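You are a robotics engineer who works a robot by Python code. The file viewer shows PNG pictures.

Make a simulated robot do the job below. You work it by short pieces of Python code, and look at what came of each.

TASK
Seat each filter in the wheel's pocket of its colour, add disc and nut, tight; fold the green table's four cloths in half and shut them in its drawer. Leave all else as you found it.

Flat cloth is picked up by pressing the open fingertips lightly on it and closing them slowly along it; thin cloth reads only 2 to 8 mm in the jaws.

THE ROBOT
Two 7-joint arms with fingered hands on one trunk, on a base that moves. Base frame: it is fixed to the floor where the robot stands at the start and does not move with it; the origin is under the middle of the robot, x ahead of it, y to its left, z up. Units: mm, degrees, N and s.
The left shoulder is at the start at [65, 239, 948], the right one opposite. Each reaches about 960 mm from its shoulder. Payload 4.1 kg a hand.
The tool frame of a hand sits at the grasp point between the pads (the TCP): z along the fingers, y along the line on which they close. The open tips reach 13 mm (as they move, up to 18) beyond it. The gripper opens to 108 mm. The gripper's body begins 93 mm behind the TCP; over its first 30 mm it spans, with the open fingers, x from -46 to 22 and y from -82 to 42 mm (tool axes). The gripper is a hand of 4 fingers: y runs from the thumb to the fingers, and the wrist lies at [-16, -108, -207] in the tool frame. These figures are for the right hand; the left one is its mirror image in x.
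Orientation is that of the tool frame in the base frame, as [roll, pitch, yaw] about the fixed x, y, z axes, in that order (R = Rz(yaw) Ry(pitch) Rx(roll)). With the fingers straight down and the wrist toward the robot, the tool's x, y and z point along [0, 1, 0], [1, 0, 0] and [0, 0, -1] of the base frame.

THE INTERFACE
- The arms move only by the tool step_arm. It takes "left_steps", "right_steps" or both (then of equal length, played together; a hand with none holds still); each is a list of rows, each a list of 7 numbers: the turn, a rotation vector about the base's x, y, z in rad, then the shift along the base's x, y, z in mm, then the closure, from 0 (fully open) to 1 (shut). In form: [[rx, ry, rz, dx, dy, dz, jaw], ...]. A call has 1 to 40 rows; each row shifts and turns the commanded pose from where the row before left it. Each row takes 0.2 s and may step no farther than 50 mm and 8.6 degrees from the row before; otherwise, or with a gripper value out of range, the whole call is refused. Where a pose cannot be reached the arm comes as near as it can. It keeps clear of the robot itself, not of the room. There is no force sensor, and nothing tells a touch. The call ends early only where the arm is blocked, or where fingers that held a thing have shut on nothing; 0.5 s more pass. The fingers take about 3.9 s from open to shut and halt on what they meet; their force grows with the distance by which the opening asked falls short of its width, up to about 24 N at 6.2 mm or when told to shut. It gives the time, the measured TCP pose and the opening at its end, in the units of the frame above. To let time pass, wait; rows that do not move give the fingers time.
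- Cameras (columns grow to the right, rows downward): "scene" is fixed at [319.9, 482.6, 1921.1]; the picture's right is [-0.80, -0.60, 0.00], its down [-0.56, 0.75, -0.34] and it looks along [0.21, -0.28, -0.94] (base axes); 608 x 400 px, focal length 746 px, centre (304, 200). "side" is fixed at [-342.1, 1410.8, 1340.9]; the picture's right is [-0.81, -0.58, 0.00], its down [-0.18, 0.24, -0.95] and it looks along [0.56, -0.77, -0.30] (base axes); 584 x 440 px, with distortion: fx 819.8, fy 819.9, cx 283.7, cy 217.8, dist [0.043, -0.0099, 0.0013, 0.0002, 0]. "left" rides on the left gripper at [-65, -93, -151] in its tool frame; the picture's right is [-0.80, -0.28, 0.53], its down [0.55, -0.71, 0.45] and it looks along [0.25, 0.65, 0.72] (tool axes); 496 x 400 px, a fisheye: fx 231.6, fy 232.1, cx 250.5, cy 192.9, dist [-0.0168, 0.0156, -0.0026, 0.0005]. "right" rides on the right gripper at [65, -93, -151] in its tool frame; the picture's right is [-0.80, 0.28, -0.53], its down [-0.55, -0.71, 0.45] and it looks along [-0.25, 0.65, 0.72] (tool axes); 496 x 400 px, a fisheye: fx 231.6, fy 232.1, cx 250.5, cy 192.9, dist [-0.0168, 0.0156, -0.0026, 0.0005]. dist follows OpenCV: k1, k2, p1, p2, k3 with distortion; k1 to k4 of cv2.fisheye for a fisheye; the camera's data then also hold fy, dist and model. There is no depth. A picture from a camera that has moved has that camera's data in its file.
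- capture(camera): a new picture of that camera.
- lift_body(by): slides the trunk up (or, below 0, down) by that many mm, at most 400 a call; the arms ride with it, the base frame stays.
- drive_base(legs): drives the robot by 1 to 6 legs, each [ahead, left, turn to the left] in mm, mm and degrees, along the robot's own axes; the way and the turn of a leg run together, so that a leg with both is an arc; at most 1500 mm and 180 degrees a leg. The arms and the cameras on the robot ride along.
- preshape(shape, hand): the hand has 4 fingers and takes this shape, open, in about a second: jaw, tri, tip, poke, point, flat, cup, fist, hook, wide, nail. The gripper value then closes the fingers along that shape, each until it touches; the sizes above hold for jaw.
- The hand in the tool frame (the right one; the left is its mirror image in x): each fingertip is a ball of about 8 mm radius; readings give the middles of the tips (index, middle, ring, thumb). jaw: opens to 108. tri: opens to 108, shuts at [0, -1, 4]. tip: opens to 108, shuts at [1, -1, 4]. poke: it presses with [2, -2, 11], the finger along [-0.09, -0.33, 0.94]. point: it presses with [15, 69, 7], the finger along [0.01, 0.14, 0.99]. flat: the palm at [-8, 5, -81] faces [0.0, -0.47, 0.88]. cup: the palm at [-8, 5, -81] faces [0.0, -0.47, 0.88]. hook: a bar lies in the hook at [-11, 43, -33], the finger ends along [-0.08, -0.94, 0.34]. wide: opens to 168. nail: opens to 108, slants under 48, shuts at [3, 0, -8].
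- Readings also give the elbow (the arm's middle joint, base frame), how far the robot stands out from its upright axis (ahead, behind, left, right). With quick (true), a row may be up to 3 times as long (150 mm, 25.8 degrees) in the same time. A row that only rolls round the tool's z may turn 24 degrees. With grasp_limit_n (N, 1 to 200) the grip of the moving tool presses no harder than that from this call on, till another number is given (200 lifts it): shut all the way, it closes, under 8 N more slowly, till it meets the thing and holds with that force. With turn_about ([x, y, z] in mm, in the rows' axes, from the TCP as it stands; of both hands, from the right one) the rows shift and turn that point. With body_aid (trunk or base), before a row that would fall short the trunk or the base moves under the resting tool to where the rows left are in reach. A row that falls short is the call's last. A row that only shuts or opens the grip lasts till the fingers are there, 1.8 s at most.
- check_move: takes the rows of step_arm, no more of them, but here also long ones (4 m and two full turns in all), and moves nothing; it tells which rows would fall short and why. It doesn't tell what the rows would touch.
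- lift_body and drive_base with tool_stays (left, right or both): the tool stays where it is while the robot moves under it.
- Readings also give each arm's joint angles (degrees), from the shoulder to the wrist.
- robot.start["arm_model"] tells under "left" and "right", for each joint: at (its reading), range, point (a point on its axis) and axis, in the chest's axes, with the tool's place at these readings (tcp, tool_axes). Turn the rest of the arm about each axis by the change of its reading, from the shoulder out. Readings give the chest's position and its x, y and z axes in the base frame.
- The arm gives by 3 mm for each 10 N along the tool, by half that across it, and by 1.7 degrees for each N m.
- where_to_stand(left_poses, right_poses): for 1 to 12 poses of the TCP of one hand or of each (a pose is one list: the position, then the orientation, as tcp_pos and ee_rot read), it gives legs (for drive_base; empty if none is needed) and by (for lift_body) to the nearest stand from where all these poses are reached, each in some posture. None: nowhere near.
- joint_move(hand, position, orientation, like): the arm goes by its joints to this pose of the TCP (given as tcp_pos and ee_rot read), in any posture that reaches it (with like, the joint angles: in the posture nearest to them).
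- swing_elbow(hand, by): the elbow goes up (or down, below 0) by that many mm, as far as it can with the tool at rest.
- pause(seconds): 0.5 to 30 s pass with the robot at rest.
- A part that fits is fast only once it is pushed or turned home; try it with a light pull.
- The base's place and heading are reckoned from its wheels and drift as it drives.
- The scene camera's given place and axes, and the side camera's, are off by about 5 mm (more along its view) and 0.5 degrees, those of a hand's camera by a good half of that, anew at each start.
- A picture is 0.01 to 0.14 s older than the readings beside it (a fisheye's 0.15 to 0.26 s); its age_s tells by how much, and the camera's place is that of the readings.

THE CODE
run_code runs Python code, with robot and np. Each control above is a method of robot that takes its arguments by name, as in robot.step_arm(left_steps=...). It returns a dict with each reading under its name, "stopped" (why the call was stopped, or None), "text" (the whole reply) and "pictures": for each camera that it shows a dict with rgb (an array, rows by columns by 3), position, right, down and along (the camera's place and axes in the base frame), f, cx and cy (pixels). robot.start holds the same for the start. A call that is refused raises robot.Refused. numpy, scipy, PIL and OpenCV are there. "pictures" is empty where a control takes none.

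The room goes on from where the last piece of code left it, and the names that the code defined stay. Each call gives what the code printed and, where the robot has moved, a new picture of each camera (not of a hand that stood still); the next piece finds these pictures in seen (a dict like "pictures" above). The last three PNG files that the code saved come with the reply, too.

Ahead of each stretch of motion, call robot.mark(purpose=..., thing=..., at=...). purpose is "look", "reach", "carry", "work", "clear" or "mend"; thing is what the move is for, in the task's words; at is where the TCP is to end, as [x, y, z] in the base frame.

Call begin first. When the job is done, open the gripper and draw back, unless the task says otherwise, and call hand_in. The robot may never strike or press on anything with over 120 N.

Request:
begin()

```text
The code runs in /workdir/runs/start0.
t: 0.0
left_tcp_pos: [427.0, 522.2, 836.8]
left_ee_rot: [-179.9, 0.0, 90.0]
left_gripper_width: 107.6
left_shape: jaw
left_fingertips: [[-8.8, 61.1, 4.0], [10.6, 61.9, 4.0], [28.1, 62.1, 0.2], [6.2, -61.0, 1.5]]
left_joint angles: [-13.3, 72.4, 41.1, 134.2, 77.2, -89.5, 28.6]
left_elbow: [42.0, 610.0, 852.0]
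right_tcp_pos: [690.0, 18.7, 933.9]
right_ee_rot: [-179.9, 0.1, 90.0]
right_gripper_width: 107.8
right_shape: jaw
right_fingertips: [[8.8, 61.2, 3.6], [-10.2, 62.1, 4.6], [-28.3, 62.3, -0.6], [-6.6, -61.5, 2.9]]
right_joint angles: [98.9, 35.4, -60.4, 75.6, -113.1, 89.7, -121.6]
right_elbow: [457.0, -300.0, 1069.0]
trunk travel left (down, up): [-454.0, 486.0]
robot x, y, heading: [-1.4, -0.5, -0.0]
stands out: [770.0, 290.0, 690.0, 370.0]
chest position: [3.2, 1.9, 947.2]
chest axes: [[1.0, 0.0, -0.0034], [0.0, 1.0, -0.002], [0.0034, 0.002, 1.0]]
at 0 s; pictures: scene, right, left, side
```

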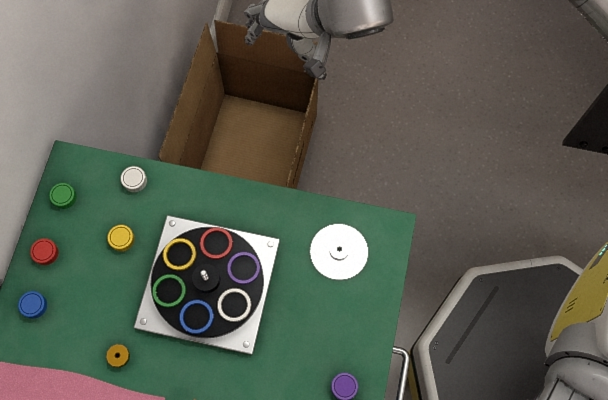

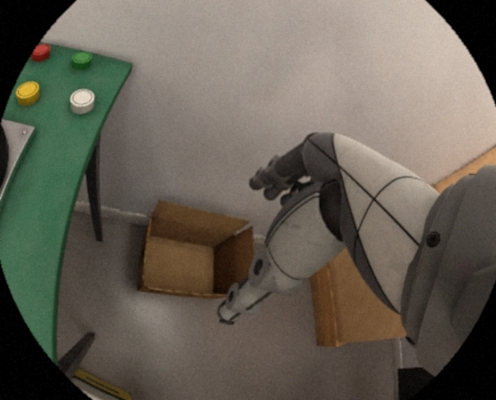

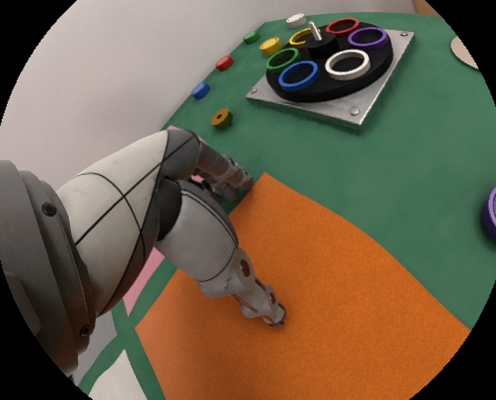

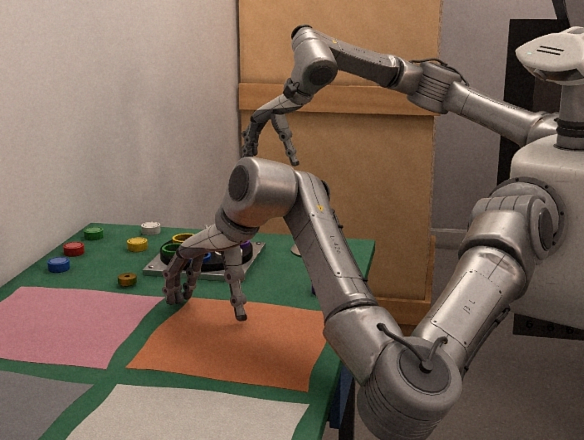

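```python
import numpy as np, cv2, json
from PIL import Image
S=robot.start
print(S.keys())
for k,v in S['pictures'].items():
    print(k,{a:(b if a!='rgb' else b.shape) for a,b in v.items()})
print(json.dumps(S['arm_model'],default=str))
def save(img,name,s=2,box=None):
    if box is not None: img=img[box[1]:box[3],box[0]:box[2]]
    im=cv2.resize(img,None,fx=s,fy=s,interpolation=cv2.INTER_CUBIC)
    Image.fromarray(im).save(name)
P=S['pictures']
save(P['scene']['rgb'],'scene0.png',2.5)
save(P['side']['rgb'],'side0.png',2.5)
save(P['left']['rgb'],'left0.png',2.5)
```

```text
dict_keys(['stopped', 'text', 't', 'left_tcp_pos', 'left_ee_rot', 'left_gripper_width', 'left_shape', 'left_fingertips', 'left_joint angles', 'left_elbow', 'right_tcp_pos', 'right_ee_rot', 'right_gripper_width', 'right_shape', 'right_fingertips', 'right_joint angles', 'right_elbow', 'trunk travel left (down, up)', 'robot x, y, heading', 'stands out', 'chest position', 'chest axes', 'pictures', 'arm_model'])
scene {'position': array([ 319.9,  482.6, 1921.1]), 'right': array([-0.8018, -0.5976,  0.    ]), 'down': array([-0.5612,  0.753 , -0.3436]), 'along': array([ 0.2053, -0.2755, -0.9391]), 'f': 746.4, 'cx': 304.0, 'cy': 200.0, 'age_s': 0.119, 'rgb': (400, 608, 3)}
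right {'position': array([ 597.2,   82.8, 1085.3]), 'right': array([ 0.2859, -0.7968,  0.5323]), 'down': array([-0.7054, -0.551 , -0.4459]), 'along': array([ 0.6487, -0.248 , -0.7196]), 'f': 231.6, 'cx': 250.5, 'cy': 192.9, 'fy': 232.1, 'dist': array([-0.0168,  0.0156, -0.0026,  0.0005]), 'model': 'fisheye', 'age_s': 0.183, 'rgb': (400, 496, 3)}
left {'position': array([334.5, 457.4, 988.9]), 'right': array([-0.2822, -0.7982, -0.5323]), 'down': array([-0.7074,  0.548 , -0.4465]), 'along': array([ 0.648 ,  0.2505, -0.7193]), 'f': 231.6, 'cx': 250.5, 'cy': 192.9, 'fy': 232.1, 'dist': array([-0.0168,  0.0156, -0.0026,  0.0005]), 'model': 'fisheye', 'age_s': 0.226, 'rgb': (400, 496, 3)}
side {'position': array([-342.1, 1410.8, 1340.9]), 'right': array([-0.8115, -0.5844,  0.    ]), 'down': array([-0.1758,  0.2441, -0.9537]), 'along': array([ 0.5573, -0.7739, -0.3008]), 'f': 819.8, 'cx': 283.7, 'cy': 217.8, 'fy': 819.9, 'dist': array([ 0.043 , -0.0099,  0.0013,  0.0002,  0.    ]), 'model': 'radial', 'age_s': 0.141, 'rgb': (440, 584, 3)}
{"left": {"at": [-13.29, 72.37, 41.12, 134.24, 77.21, -89.49, 28.6], "range": [[-66.0, 170.0], [-23.0, 147.0], [-147.0, 147.0], [2.0, 144.0], [-164.0, 164.0], [-115.0, 115.0], [-172.0, 172.0]], "point": [[66.8, 163.8, 0.8], [61.8, 237.2, 1.5], [46.9, 346.2, -31.4], [38.9, 608.6, -94.1], [129.2, 584.9, -35.4], [312.0, 534.2, 101.2], [345.3, 534.4, 57.4]], "axis": [[0.001, -0.9548, -0.2974], [0.974, 0.0683, -0.2161], [0.1303, -0.9491, 0.2869], [0.5008, -0.1868, -0.8452], [-0.7039, 0.4803, -0.5232], [-0.3803, -0.877, -0.2935], [-0.606, -0.0033, 0.7954]], "slides": [false, false, false, false, false, false, false], "tcp": [421.3, 518.9, -105.2], "tool_axes": [[-0.0005, 1.0, 0.0038], [1.0, 0.0004, 0.0053], [0.0053, 0.0038, -1.0]]}, "right": {"at": [98.86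, 35.39, -60.36, 75.56, -113.05, 89.72, -121.58], "range": [[-66.0, 170.0], [-23.0, 147.0], [-147.0, 147.0], [2.0, 144.0], [-164.0, 164.0], [-115.0, 115.0], [-172.0, 172.0]], "point": [[66.8, -167.5, 0.2], [88.2, -233.7, 24.1], [196.0, -263.1, 51.1], [453.3, -301.8, 122.4], [524.7, -227.1, 160.8], [574.6, -1.8, 198.1], [607.9, -1.6, 154.3]], "axis": [[-0.001, -0.9559, 0.2936], [0.1572, -0.2901, -0.944], [0.9378, -0.2556, 0.2348], [-0.2897, -0.2039, 0.9352], [0.4189, 0.8515, 0.3154], [-0.6784, 0.5244, -0.5145], [0.6055, 0.0026, -0.7958]], "slides": [false, false, false, false, false, false, false], "tcp": [683.7, 15.1, -8.3], "tool_axes": [[-0.0008, 1.0, 0.0026], [1.0, 0.0008, 0.0047], [0.0047, 0.0026, -1.0]]}}
at 0 s; pictures: scene0.png, side0.png, left0.png
```

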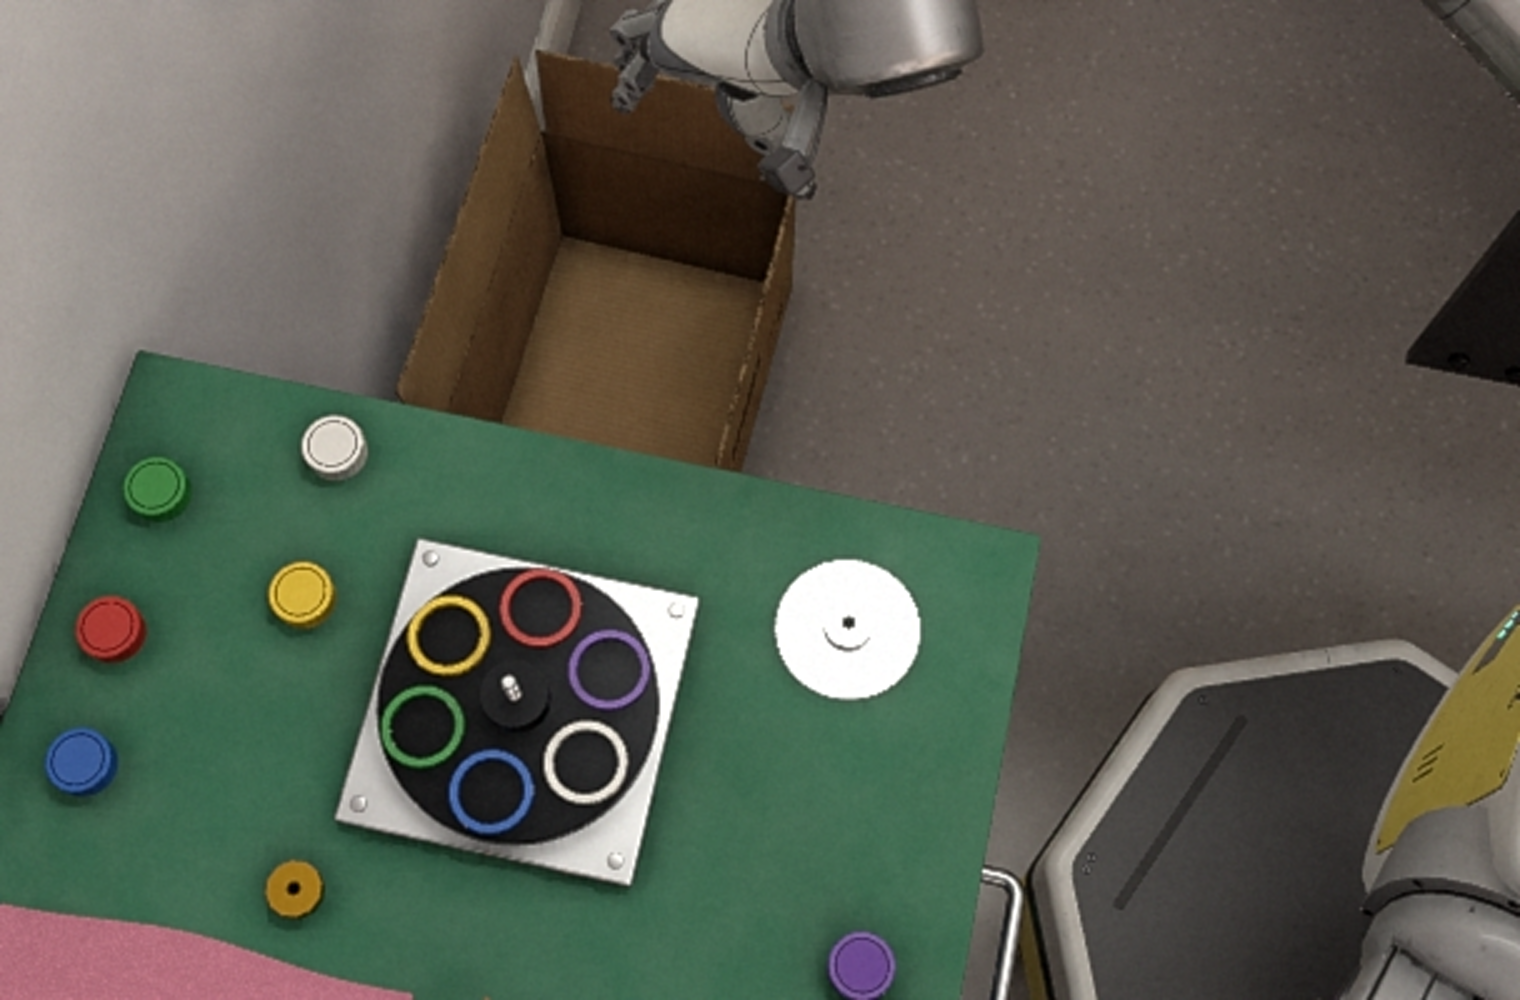

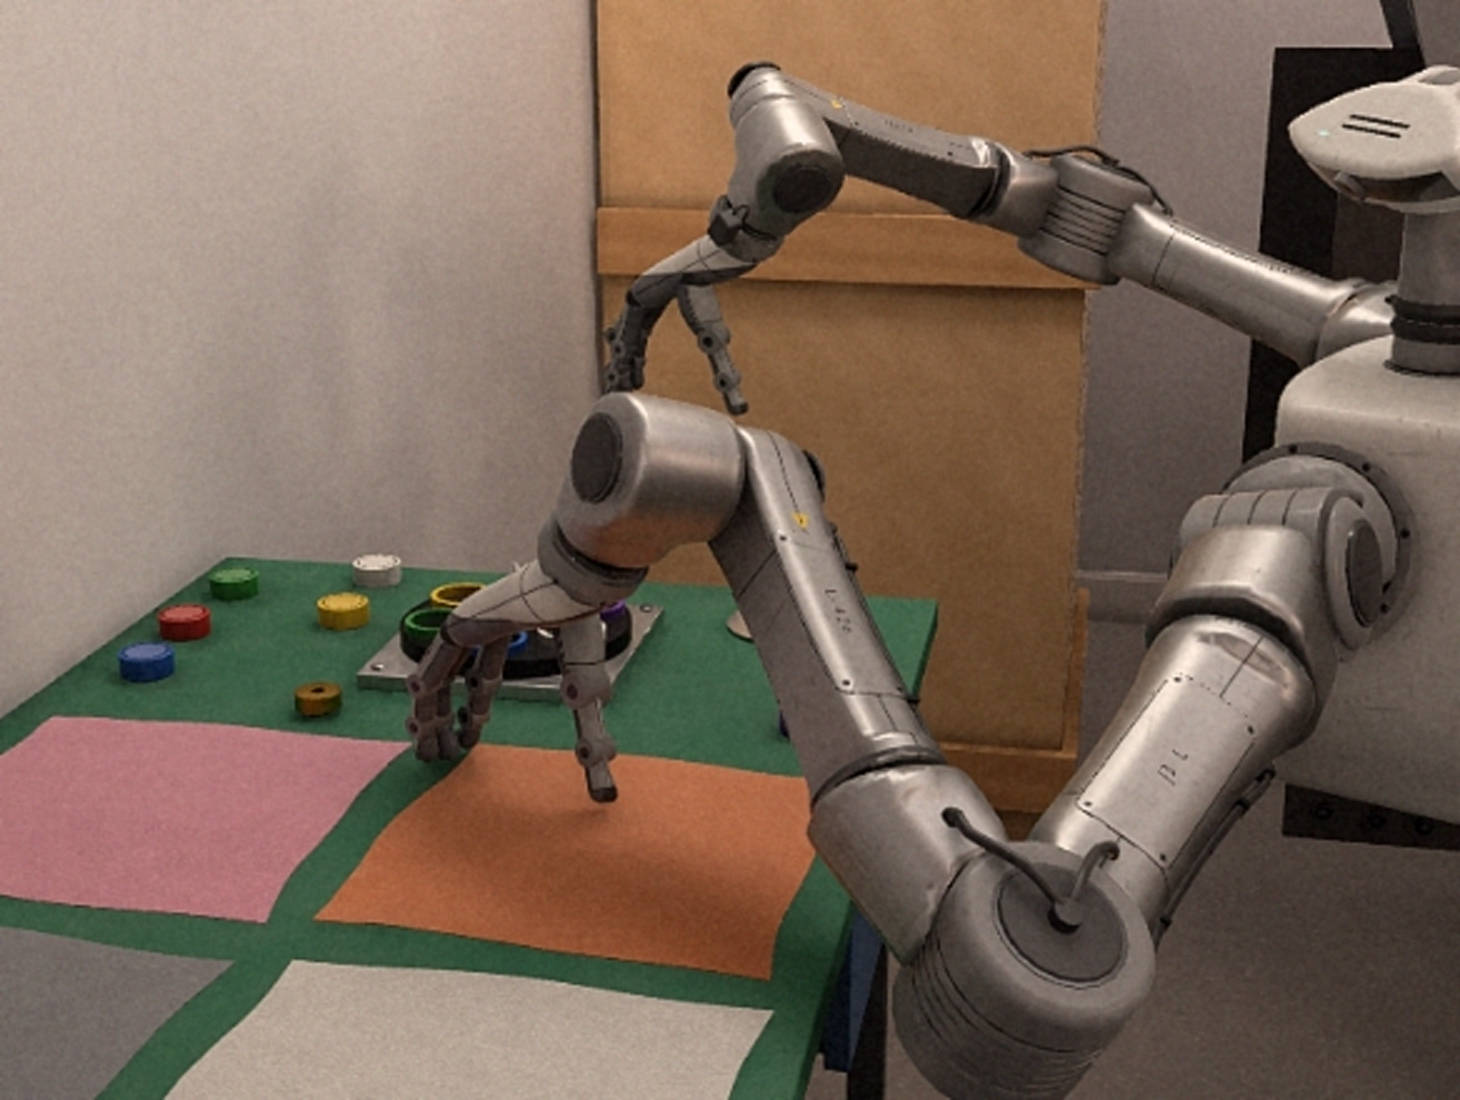

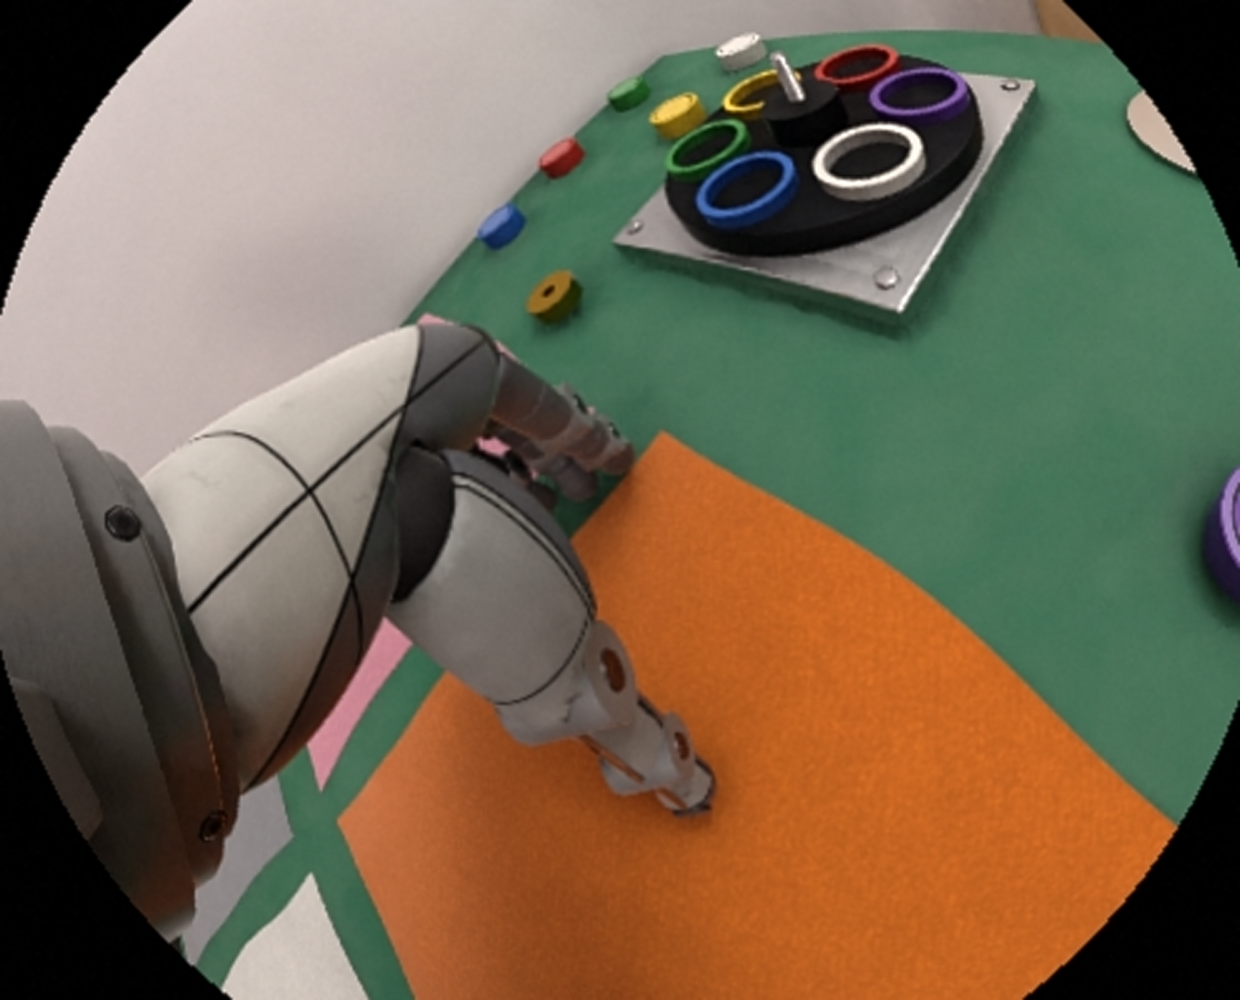

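```python
from scipy.spatial.transform import Rotation as Rot
from scipy.optimize import least_squares
np.set_printoptions(precision=2,suppress=True,linewidth=160)
def Rcam(c):
    R=np.array([c['right'],c['down'],c['along']],float)
    U,_,Vt=np.linalg.svd(R); return U@Vt
def proj(c,X):
    X=np.atleast_2d(np.array(X,float)); p=(X-c['position'])@Rcam(c).T
    fx=c['f']; fy=c.get('fy',fx); m=c.get('model')
    if m=='fisheye':
        r=np.hypot(p[:,0],p[:,1]); th=np.arctan2(r,p[:,2]); k=c['dist']
        td=th*(1+k[0]*th**2+k[1]*th**4+k[2]*th**6+k[3]*th**8)
        s=td/np.maximum(r,1e-9); x=p[:,0]*s; y=p[:,1]*s
    else:
        x=p[:,0]/p[:,2]; y=p[:,1]/p[:,2]
        if m=='radial':
            k1,k2,p1,p2,k3=c['dist']; r2=x*x+y*y; d=1+k1*r2+k2*r2**2+k3*r2**3
            x,y=x*d+2*p1*x*y+p2*(r2+2*x*x), y*d+p1*(r2+2*y*y)+2*p2*x*y
    return np.stack([fx*x+c['cx'],fy*y+c['cy']],1)
def ray(c,uv):
    uv=np.atleast_2d(np.array(uv,float)); fx=c['f']; fy=c.get('fy',fx); m=c.get('model')
    x=(uv[:,0]-c['cx'])/fx; y=(uv[:,1]-c['cy'])/fy
    if m=='fisheye':
        td=np.hypot(x,y); th=td.copy(); k=c['dist']
        for _ in range(20): th=td/(1+k[0]*th**2+k[1]*th**4+k[2]*th**6+k[3]*th**8)
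        s=np.sin(th)/np.maximum(td,1e-9); d=np.stack([x*s,y*s,np.cos(th)],1)
    else:
        if m=='radial':
            k1,k2,p1,p2,k3=c['dist']; x0,y0=x.copy(),y.copy()
            for _ in range(20):
                r2=x*x+y*y; dd=1+k1*r2+k2*r2**2+k3*r2**3
                x=(x0-2*p1*x*y-p2*(r2+2*x*x))/dd; y=(y0-p1*(r2+2*y*y)-2*p2*x*y)/dd
        d=np.stack([x,y,np.ones_like(x)],1)
    d=d@Rcam(c); return d/np.linalg.norm(d,axis=1,keepdims=True)
def onz(c,uv,z):
    d=ray(c,uv); t=(z-c['position'][2])/d[:,2]; return c['position']+d*t[:,None]
def tri(obs):
    A=np.zeros((3,3)); b=np.zeros(3)
    for c,uv in obs:
        d=ray(c,uv)[0]; M=np.eye(3)-np.outer(d,d); A+=M; b+=M@c['position']
    X=np.linalg.solve(A,b)
    return X,[ (proj(c,X)[0]-np.array(uv)).round(1) for c,uv in obs]
def u(x,y,s=2.5,o=(0,0)): return ((x+0.5)/s-0.5+o[0],(y+0.5)/s-0.5+o[1])
sc,sd,lc,rc=P['scene'],P['side'],P['left'],P['right']
pts={
'tbl_far':[(sc,u(139,351)),(sd,u(229,557)),(lc,u(663,55)),(rc,(133,64))],
'tbl_near':[(sc,u(1039,536)),(sd,u(937,599))],
'plateA':[(sc,u(336,820)),(sd,u(358,675)),(lc,u(613,241))],
'plateB':[(sc,u(631,883)),(lc,u(902,310))],
'plateC':[(sc,u(698,597)),(sd,u(664,606)),(lc,u(1036,82))],
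'nut':[(sc,u(293,888)),(sd,u(318,691)),(lc,u(548,291))],
'blue':[(sc,u(79,760)),(sd,u(146,652)),(lc,u(498,221))],
'red':[(sc,u(108,626)),(sd,u(184,613)),(lc,u(558,153)),(rc,(41,48))],
'green':[(sc,u(154,486)),(sd,u(234,576)),(lc,u(626,88)),(rc,(82,57))],
'yellow':[(sc,u(300,592)),(sd,u(343,601)),(lc,u(674,108)),(rc,(27,90))],
'white':[(sc,u(333,444)),(sd,u(377,562)),(lc,u(738,45)),(rc,(82,98))],
'stud':[(sc,u(509,682)),(lc,u(777,56))],
'pblue':[(sc,u(491,791)),(lc,u(746,184))],
'pwhite':[(sc,u(586,762)),(lc,u(868,155))],
'ppurple':[(sc,u(609,668)),(lc,u(919,91))],
'pred':[(sc,u(540,607)),(lc,u(857,64))],
'pgreen':[(sc,u(422,725)),(lc,u(707,146))],
'or1':[(sd,u(315,917)),(lc,u(338,822))],
'wh1':[(sd,u(292,960)),(lc,u(311,873))],
'pink1':[(sd,u(267,921)),(lc,u(320,792))],
'grey1':[(sd,u(235,961)),(lc,u(292,835))],
'pink2':[(sd,u(412,743)),(sc,u(412,994))],
}
for k,o in pts.items(): print(k,*tri(o))
```

```text
tbl_far [944.41 313.51 816.81] [array([ 2.5, -0.7]), array([ 0.4, -1.9]), array([-1.1,  2.4]), array([ 1. , -0.6])]
tbl_near [405.64  71.63 815.82] [array([1.6, 0.1]), array([-1.3,  0.1])]
plateA [640.16 468.51 826.21] [array([ 1. , -1.3]), array([-0.5, -1.3]), array([-0.3,  2.3])]
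plateB [476.65 392.37 825.68] [array([ 2.6, -1.3]), array([-4.1,  1.1])]
plateC [548.6  231.45 828.78] [array([ 3.3, -0.7]), array([ 0.8, -1.2]), array([-4.5,  2. ])]
nut [632.41 514.27 830.54] [array([ 0.8, -0.6]), array([-0.8, -1.2]), array([0.4, 1.5])]
blue [784.22 533.04 831.61] [array([ 0.8, -1.2]), array([-0.3, -1.2]), array([-0.1,  1.6])]
red [823.88 463.49 834.09] [array([1.6, 0.3]), array([ 0.2, -1.8]), array([-1.2,  1.6]), array([1.3, 0.5])]
green [863.51 379.08 833.34] [array([ 2.4, -0.1]), array([ 0.4, -2. ]), array([-1.4,  2.2]), array([ 1.4, -0.1])]
yellow [743.51 376.85 834.65] [array([2.7, 0.2]), array([ 0.9, -1.4]), array([-1.6,  2.5]), array([ 2.1, -1.6])]
white [791.92 291.47 834.26] [array([2.6, 0.1]), array([ 0.9, -1.4]), array([-1.6,  2.3]), array([ 1.7, -1.2])]
stud [593.25 349.6  888.64] [array([ 2.5, -1.4]), array([-3.1,  1.3])]
pblue [571.52 401.34 849.86] [array([ 2. , -1.6]), array([-2.7,  1.4])]
pwhite [536.49 354.89 851.3 ] [array([ 2.9, -1.3]), array([-3.9,  1.1])]
ppurple [559.46 302.72 852.6 ] [array([ 3.4, -1.1]), array([-4.1,  0.8])]
pred [616.11 297.68 852.95] [array([ 3.3, -1.3]), array([-3.5,  1. ])]
pgreen [628.67 395.42 850.41] [array([ 2. , -1.6]), array([-2.3,  1.3])]
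or1 [406.41 732.05 820.65] [array([0.3, 0.3]), array([-0.3, -0.3])]
wh1 [383.09 770.38 819.69] [array([0.3, 0.3]), array([-0.3, -0.3])]
pink1 [426.55 748.47 819.99] [array([-0.2, -0.3]), array([0.3, 0.2])]
grey1 [407.73 787.59 819.97] [array([-0.3, -0.3]), array([0.3, 0.3])]
pink2 [541.04 519.61 814.88] [array([-0.8, -0.1]), array([ 0.9, -0. ])]
at 0 s; pictures: none, as the robot has not moved
```

```python
def cap(name,n=4):
    acc=None
    for i in range(n):
        r=robot.capture(camera=name); c=r['pictures'][name]
        acc=c['rgb'].astype(float) if acc is None else acc+c['rgb']
    c=dict(c); c['rgb']=(acc/n).round().astype(np.uint8); c['f32']=acc/n
    return c
import time
t0=time.time()
C0={k:cap(k,6) for k in ['scene','side','left','right']}
print(time.time()-t0)
save(C0['scene']['rgb'],'a.png',7,(125,205,295,365))
save(C0['left']['rgb'],'b.png',6,(190,5,425,140))
save(C0['scene']['rgb'],'c.png',7,(295,205,440,400))
```

```text
16.054567098617554
at 0 s; pictures: a.png, b.png, c.png
```

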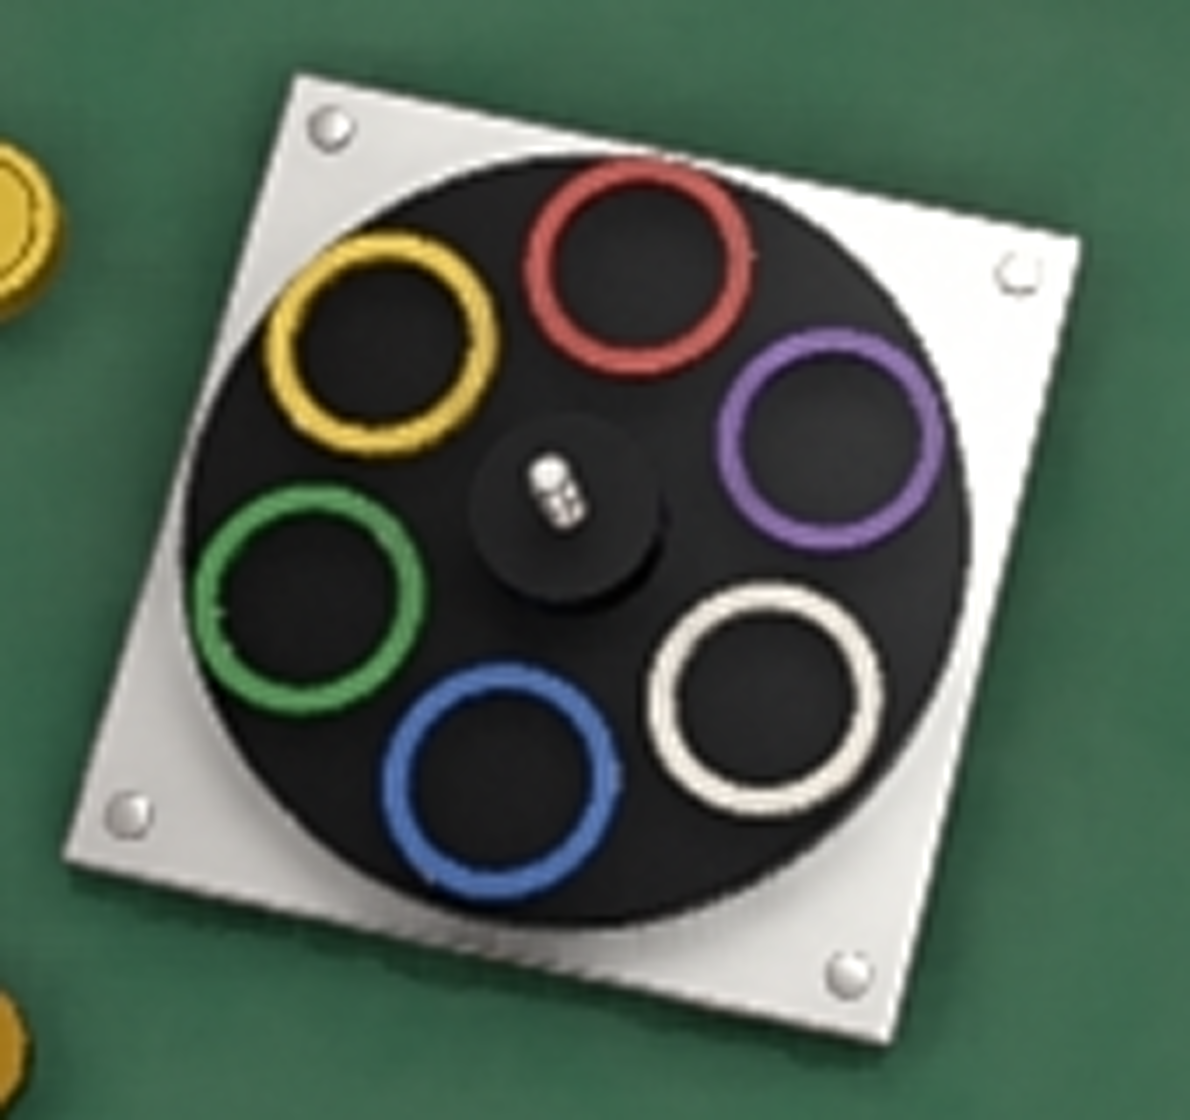

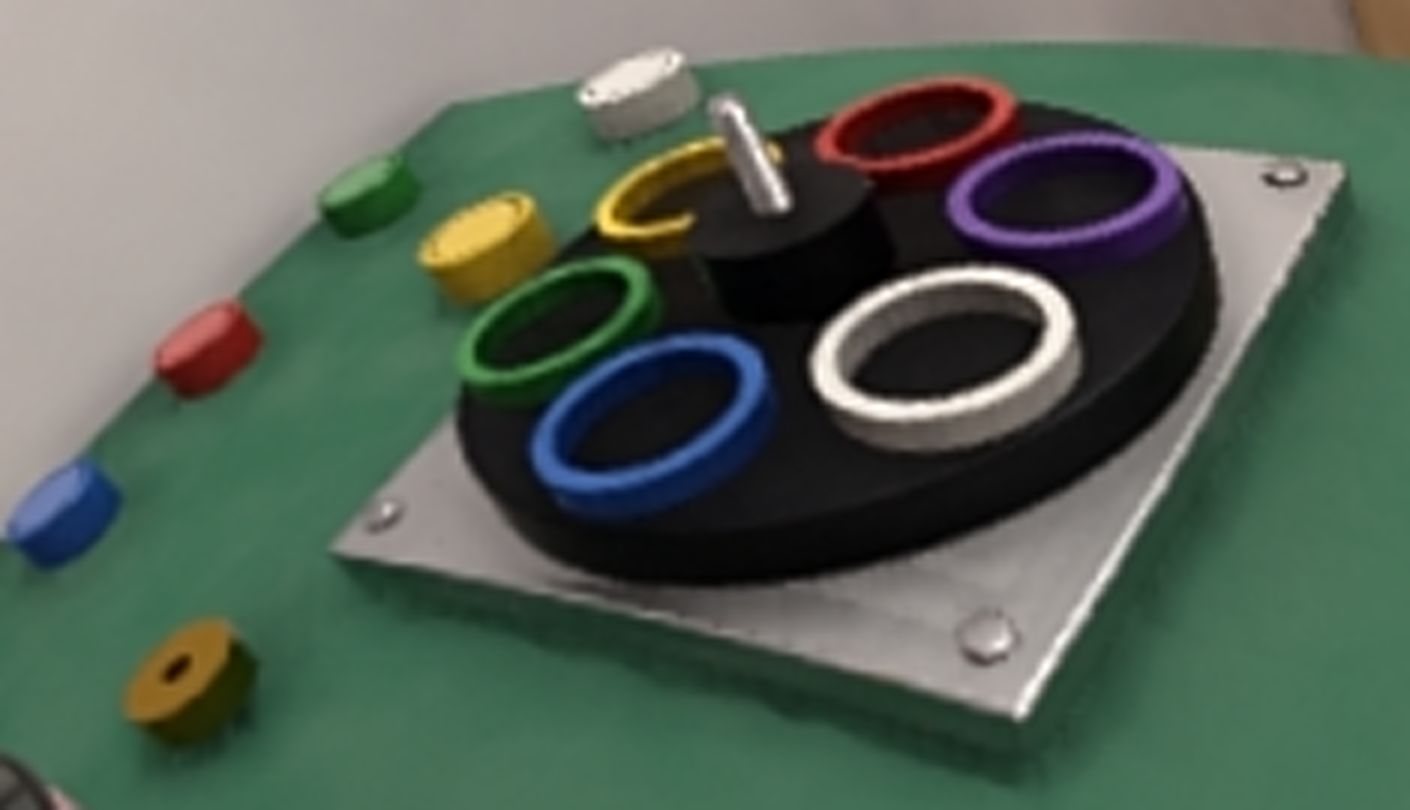

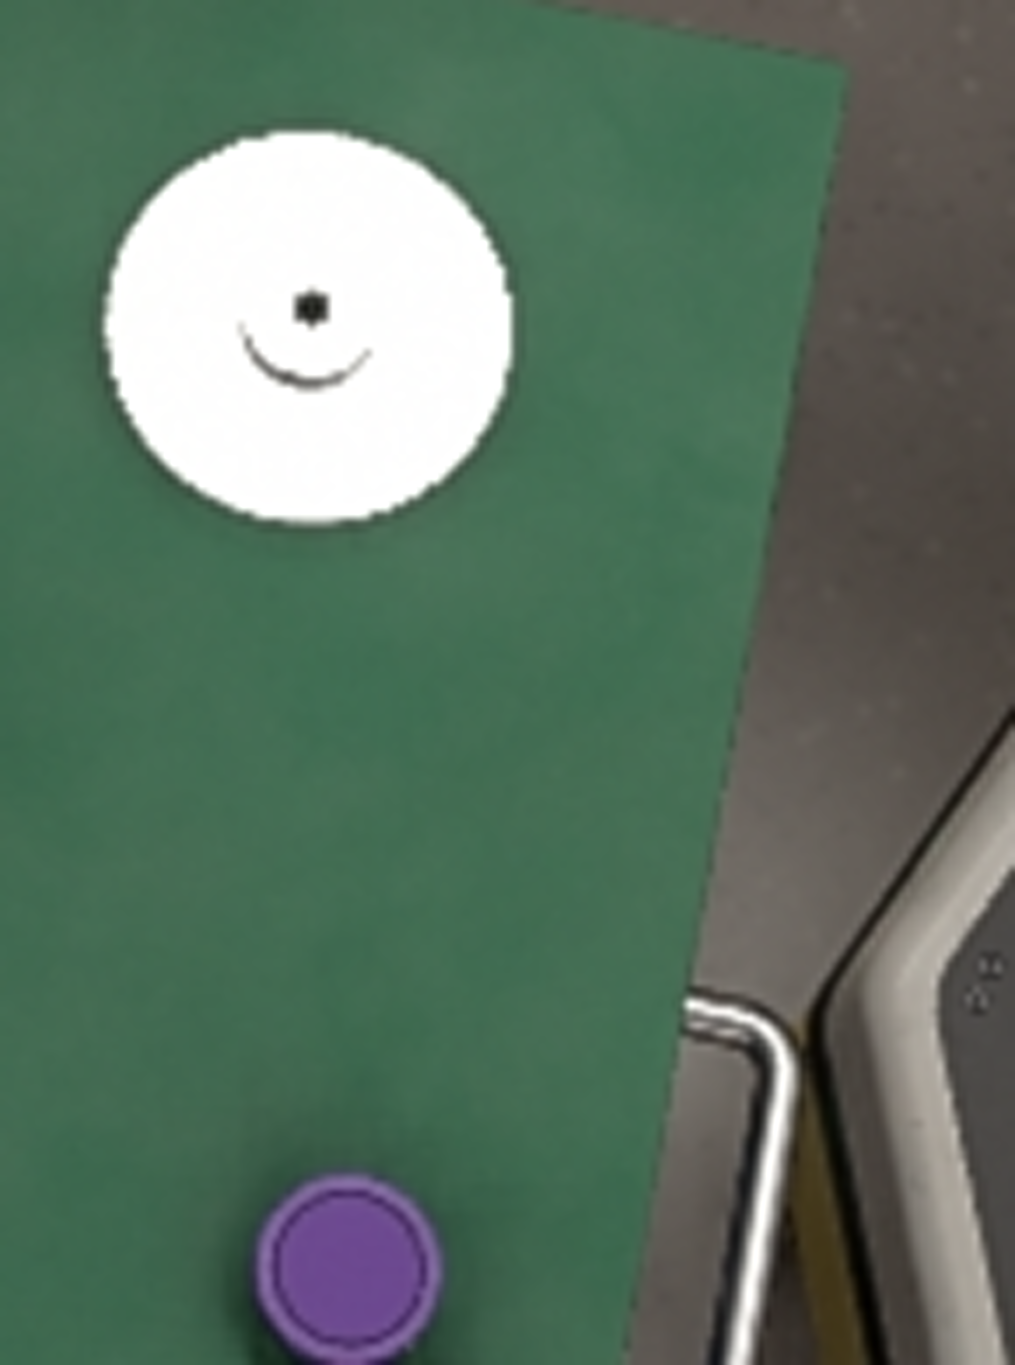

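```python
lib=r'''
import numpy as np, cv2
from scipy.ndimage import map_coordinates
def circ(c,r,ang): return np.stack([c[0]+r*np.cos(ang),c[1]+r*np.sin(ang),np.full(len(ang),c[2])],1)
def chan(c,w):
    im=c['f32'] if 'f32' in c else c['rgb'].astype(float)
    if isinstance(w,str):
        if w=='max': return im.max(2)
        if w=='lum': return im@np.array([.3,.59,.11])
    w=np.array(w,float); return im@(w/np.linalg.norm(w))
def find_edges(g,p,n,R=2.0,pol=-1,thr=6):
    # g scalar image; pol=-1: g falls along n
    s=np.arange(-R-0.75,R+0.76,0.25)
    t=np.stack([-n[:,1],n[:,0]],1)
    prof=0
    for o in (-0.6,0,0.6):
        q=p[:,None,:]+n[:,None,:]*s[None,:,None]+o*t[:,None,:]
        prof=prof+map_coordinates(g,[q[...,1],q[...,0]],order=3,mode='nearest',prefilter=True)/3
    d=(prof[:,4:]-prof[:,:-4]); ss=s[2:-2]
    d=np.abs(d) if pol==0 else d*pol
    i=d[:,1:-1].argmax(1)+1; k=np.arange(len(p))
    a,b,c_=d[k,i-1],d[k,i],d[k,i+1]
    ok=(b>thr)&(b>=a)&(b>=c_)
    off=ss[i]+0.25*0.5*(a-c_)/np.minimum(a-2*b+c_,-1e-6)
    H,W=g.shape
    e=p+n*off[:,None]
    ok&=(e[:,0]>1.5)&(e[:,0]<W-2.5)&(e[:,1]>1.5)&(e[:,1]<H-2.5)
    return e,ok,b
'''
exec(lib)
def circ_edges(c,cen,r,w,pol=-1,R=2.0,ang=None,thr=6):
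    if ang is None: ang=np.linspace(0,2*np.pi,48,endpoint=False)
    p=proj(c,circ(cen,r,ang)); p2=proj(c,circ(cen,r,ang+1e-3)); po=proj(c,circ(cen,r+0.1,ang))
    t=p2-p; t/=np.linalg.norm(t,axis=1,keepdims=True); n=np.stack([t[:,1],-t[:,0]],1)
    n*=np.sign(((po-p)*n).sum(1))[:,None]
    e,ok,b=find_edges(chan(c,w),p,n,R,pol,thr)
    return e[ok],n[ok],ang[ok]
def fit_circ(c,cen,r,w,pol=-1,R=2.0,ang=None,it=3,fixr=False,thr=6):
    cen=np.array(cen,float)
    for _ in range(it):
        e,n,a=circ_edges(c,cen,r,w,pol,R,ang,thr)
        X=onz(c,e,cen[2])
        f=lambda q: np.hypot(X[:,0]-q[0],X[:,1]-q[1])-(r if fixr else q[2])
        s=least_squares(f,[cen[0],cen[1],r],loss='cauchy',f_scale=0.3)
        cen[:2]=s.x[:2]; r=r if fixr else s.x[2]; R=max(1.0,R*0.7)
    return cen,r,np.median(np.abs(s.fun)),len(e)
sc=C0['scene']
ringpx={'yellow':(382,343),'red':(640,266),'purple':(830,438),'white':(765,698),'blue':(502,781),'green':(310,598)}
for k,p in ringpx.items():
    cen=onz(sc,u(*p,7,(125,205)),851)[0]
    print(k,fit_circ(sc,cen,24.5,'max',-1),fit_circ(sc,cen,19.5,'max',1))
fpx={'green':u(154,486),'red':u(108,626),'blue':u(79,760),'yellow':u(300,592),'white':u(333,444),'purple':u(349,1268,7,(295,205))}
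for k,p in fpx.items(): print(k,onz(sc,p,833)[0], sc['rgb'][int(p[1]),int(p[0])])
print('disc',fit_circ(sc,onz(sc,u(310,326,7,(295,205)),821)[0],45,'lum',-1), onz(sc,u(311,308,7,(295,205)),833))
print('purple',fit_circ(sc,onz(sc,fpx['purple'],833)[0],19,[1,-0.5,1],-1))
print('white',fit_circ(sc,onz(sc,fpx['white'],833)[0],19,'lum',-1))
print('yellow',fit_circ(sc,onz(sc,fpx['yellow'],833)[0],19,'lum',-1))
print('handle',onz(sc,[u(780,1060,7,(295,205)),u(738,1360,7,(295,205))],760))
print('base',onz(sc,[u(1030,880),u(1170,675),u(1400,642)],250))
save(C0['right']['rgb'],'a.png',3)
save(C0['side']['rgb'],'b.png',6,(0,210,200,310))
save(C0['side']['rgb'],'c.png',6,(270,220,440,440))
```

```text
yellow (array([652.3 , 347.74, 851.  ]), np.float64(24.09173473344135), np.float64(0.16274997107542788), 48) (array([652.47, 347.71, 851.  ]), np.float64(19.056491683754075), np.float64(0.055588948554380124), 48)
red (array([619.39, 301.61, 851.  ]), np.float64(23.973629439461117), np.float64(0.10365963908661158), 46) (array([619.4 , 301.57, 851.  ]), np.float64(19.167452080811945), np.float64(0.05378925668936141), 48)
purple (array([562.88, 307.11, 851.  ]), np.float64(23.856292954867886), np.float64(0.09840786243480082), 48) (array([562.78, 307.11, 851.  ]), np.float64(19.31281972126946), np.float64(0.06678717239460497), 48)
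white (array([539.26, 358.88, 851.  ]), np.float64(24.187007058690487), np.float64(0.08087022913077213), 48) (array([539.28, 358.84, 851.  ]), np.float64(19.069811515970972), np.float64(0.07439684474866937), 48)
blue (array([572.44, 405.03, 851.  ]), np.float64(24.116069616416905), np.float64(0.09829144583504856), 48) (array([572.44, 404.9 , 851.  ]), np.float64(19.245418512006566), np.float64(0.06956412618692376), 48)
green (array([629.03, 399.37, 851.  ]), np.float64(23.98661567984181), np.float64(0.08679278601808349), 48) (array([629.05, 399.37, 851.  ]), np.float64(19.143779380102227), np.float64(0.06613638515561249), 48)
green [866.58 381.34 833.  ] [ 69 132  69]
red [826.68 464.6  833.  ] [169  57  50]
blue [783.31 534.91 833.  ] [ 59  90 151]
yellow [747.73 378.88 833.  ] [212 178  60]
white [795.82 293.47 833.  ] [218 211 199]
purple [343.53 354.62 833.  ] [108  72 142]
disc (array([468.22, 194.76, 821.  ]), np.float64(44.462927413296924), np.float64(0.13340866251939687), 48) [[468.38 194.56 833.  ]]
purple (array([343.62, 354.88, 833.  ]), np.float64(18.60867718505965), np.float64(0.07411810797482055), 40)
white (array([796.66, 293.56, 833.  ]), np.float64(18.9264265635325), np.float64(0.08725728376672137), 48)
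yellow (array([747.88, 378.67, 833.  ]), np.float64(18.99665260817441), np.float64(0.07936498898937039), 48)
handle [[295.15 253.14 760.  ]
 [266.59 311.65 760.  ]]
base [[ 279.43  136.95  250.  ]
 [ 280.43  -95.96  250.  ]
 [ 126.24 -250.2   250.  ]]
at 0 s; pictures: a.png, b.png, c.png
```

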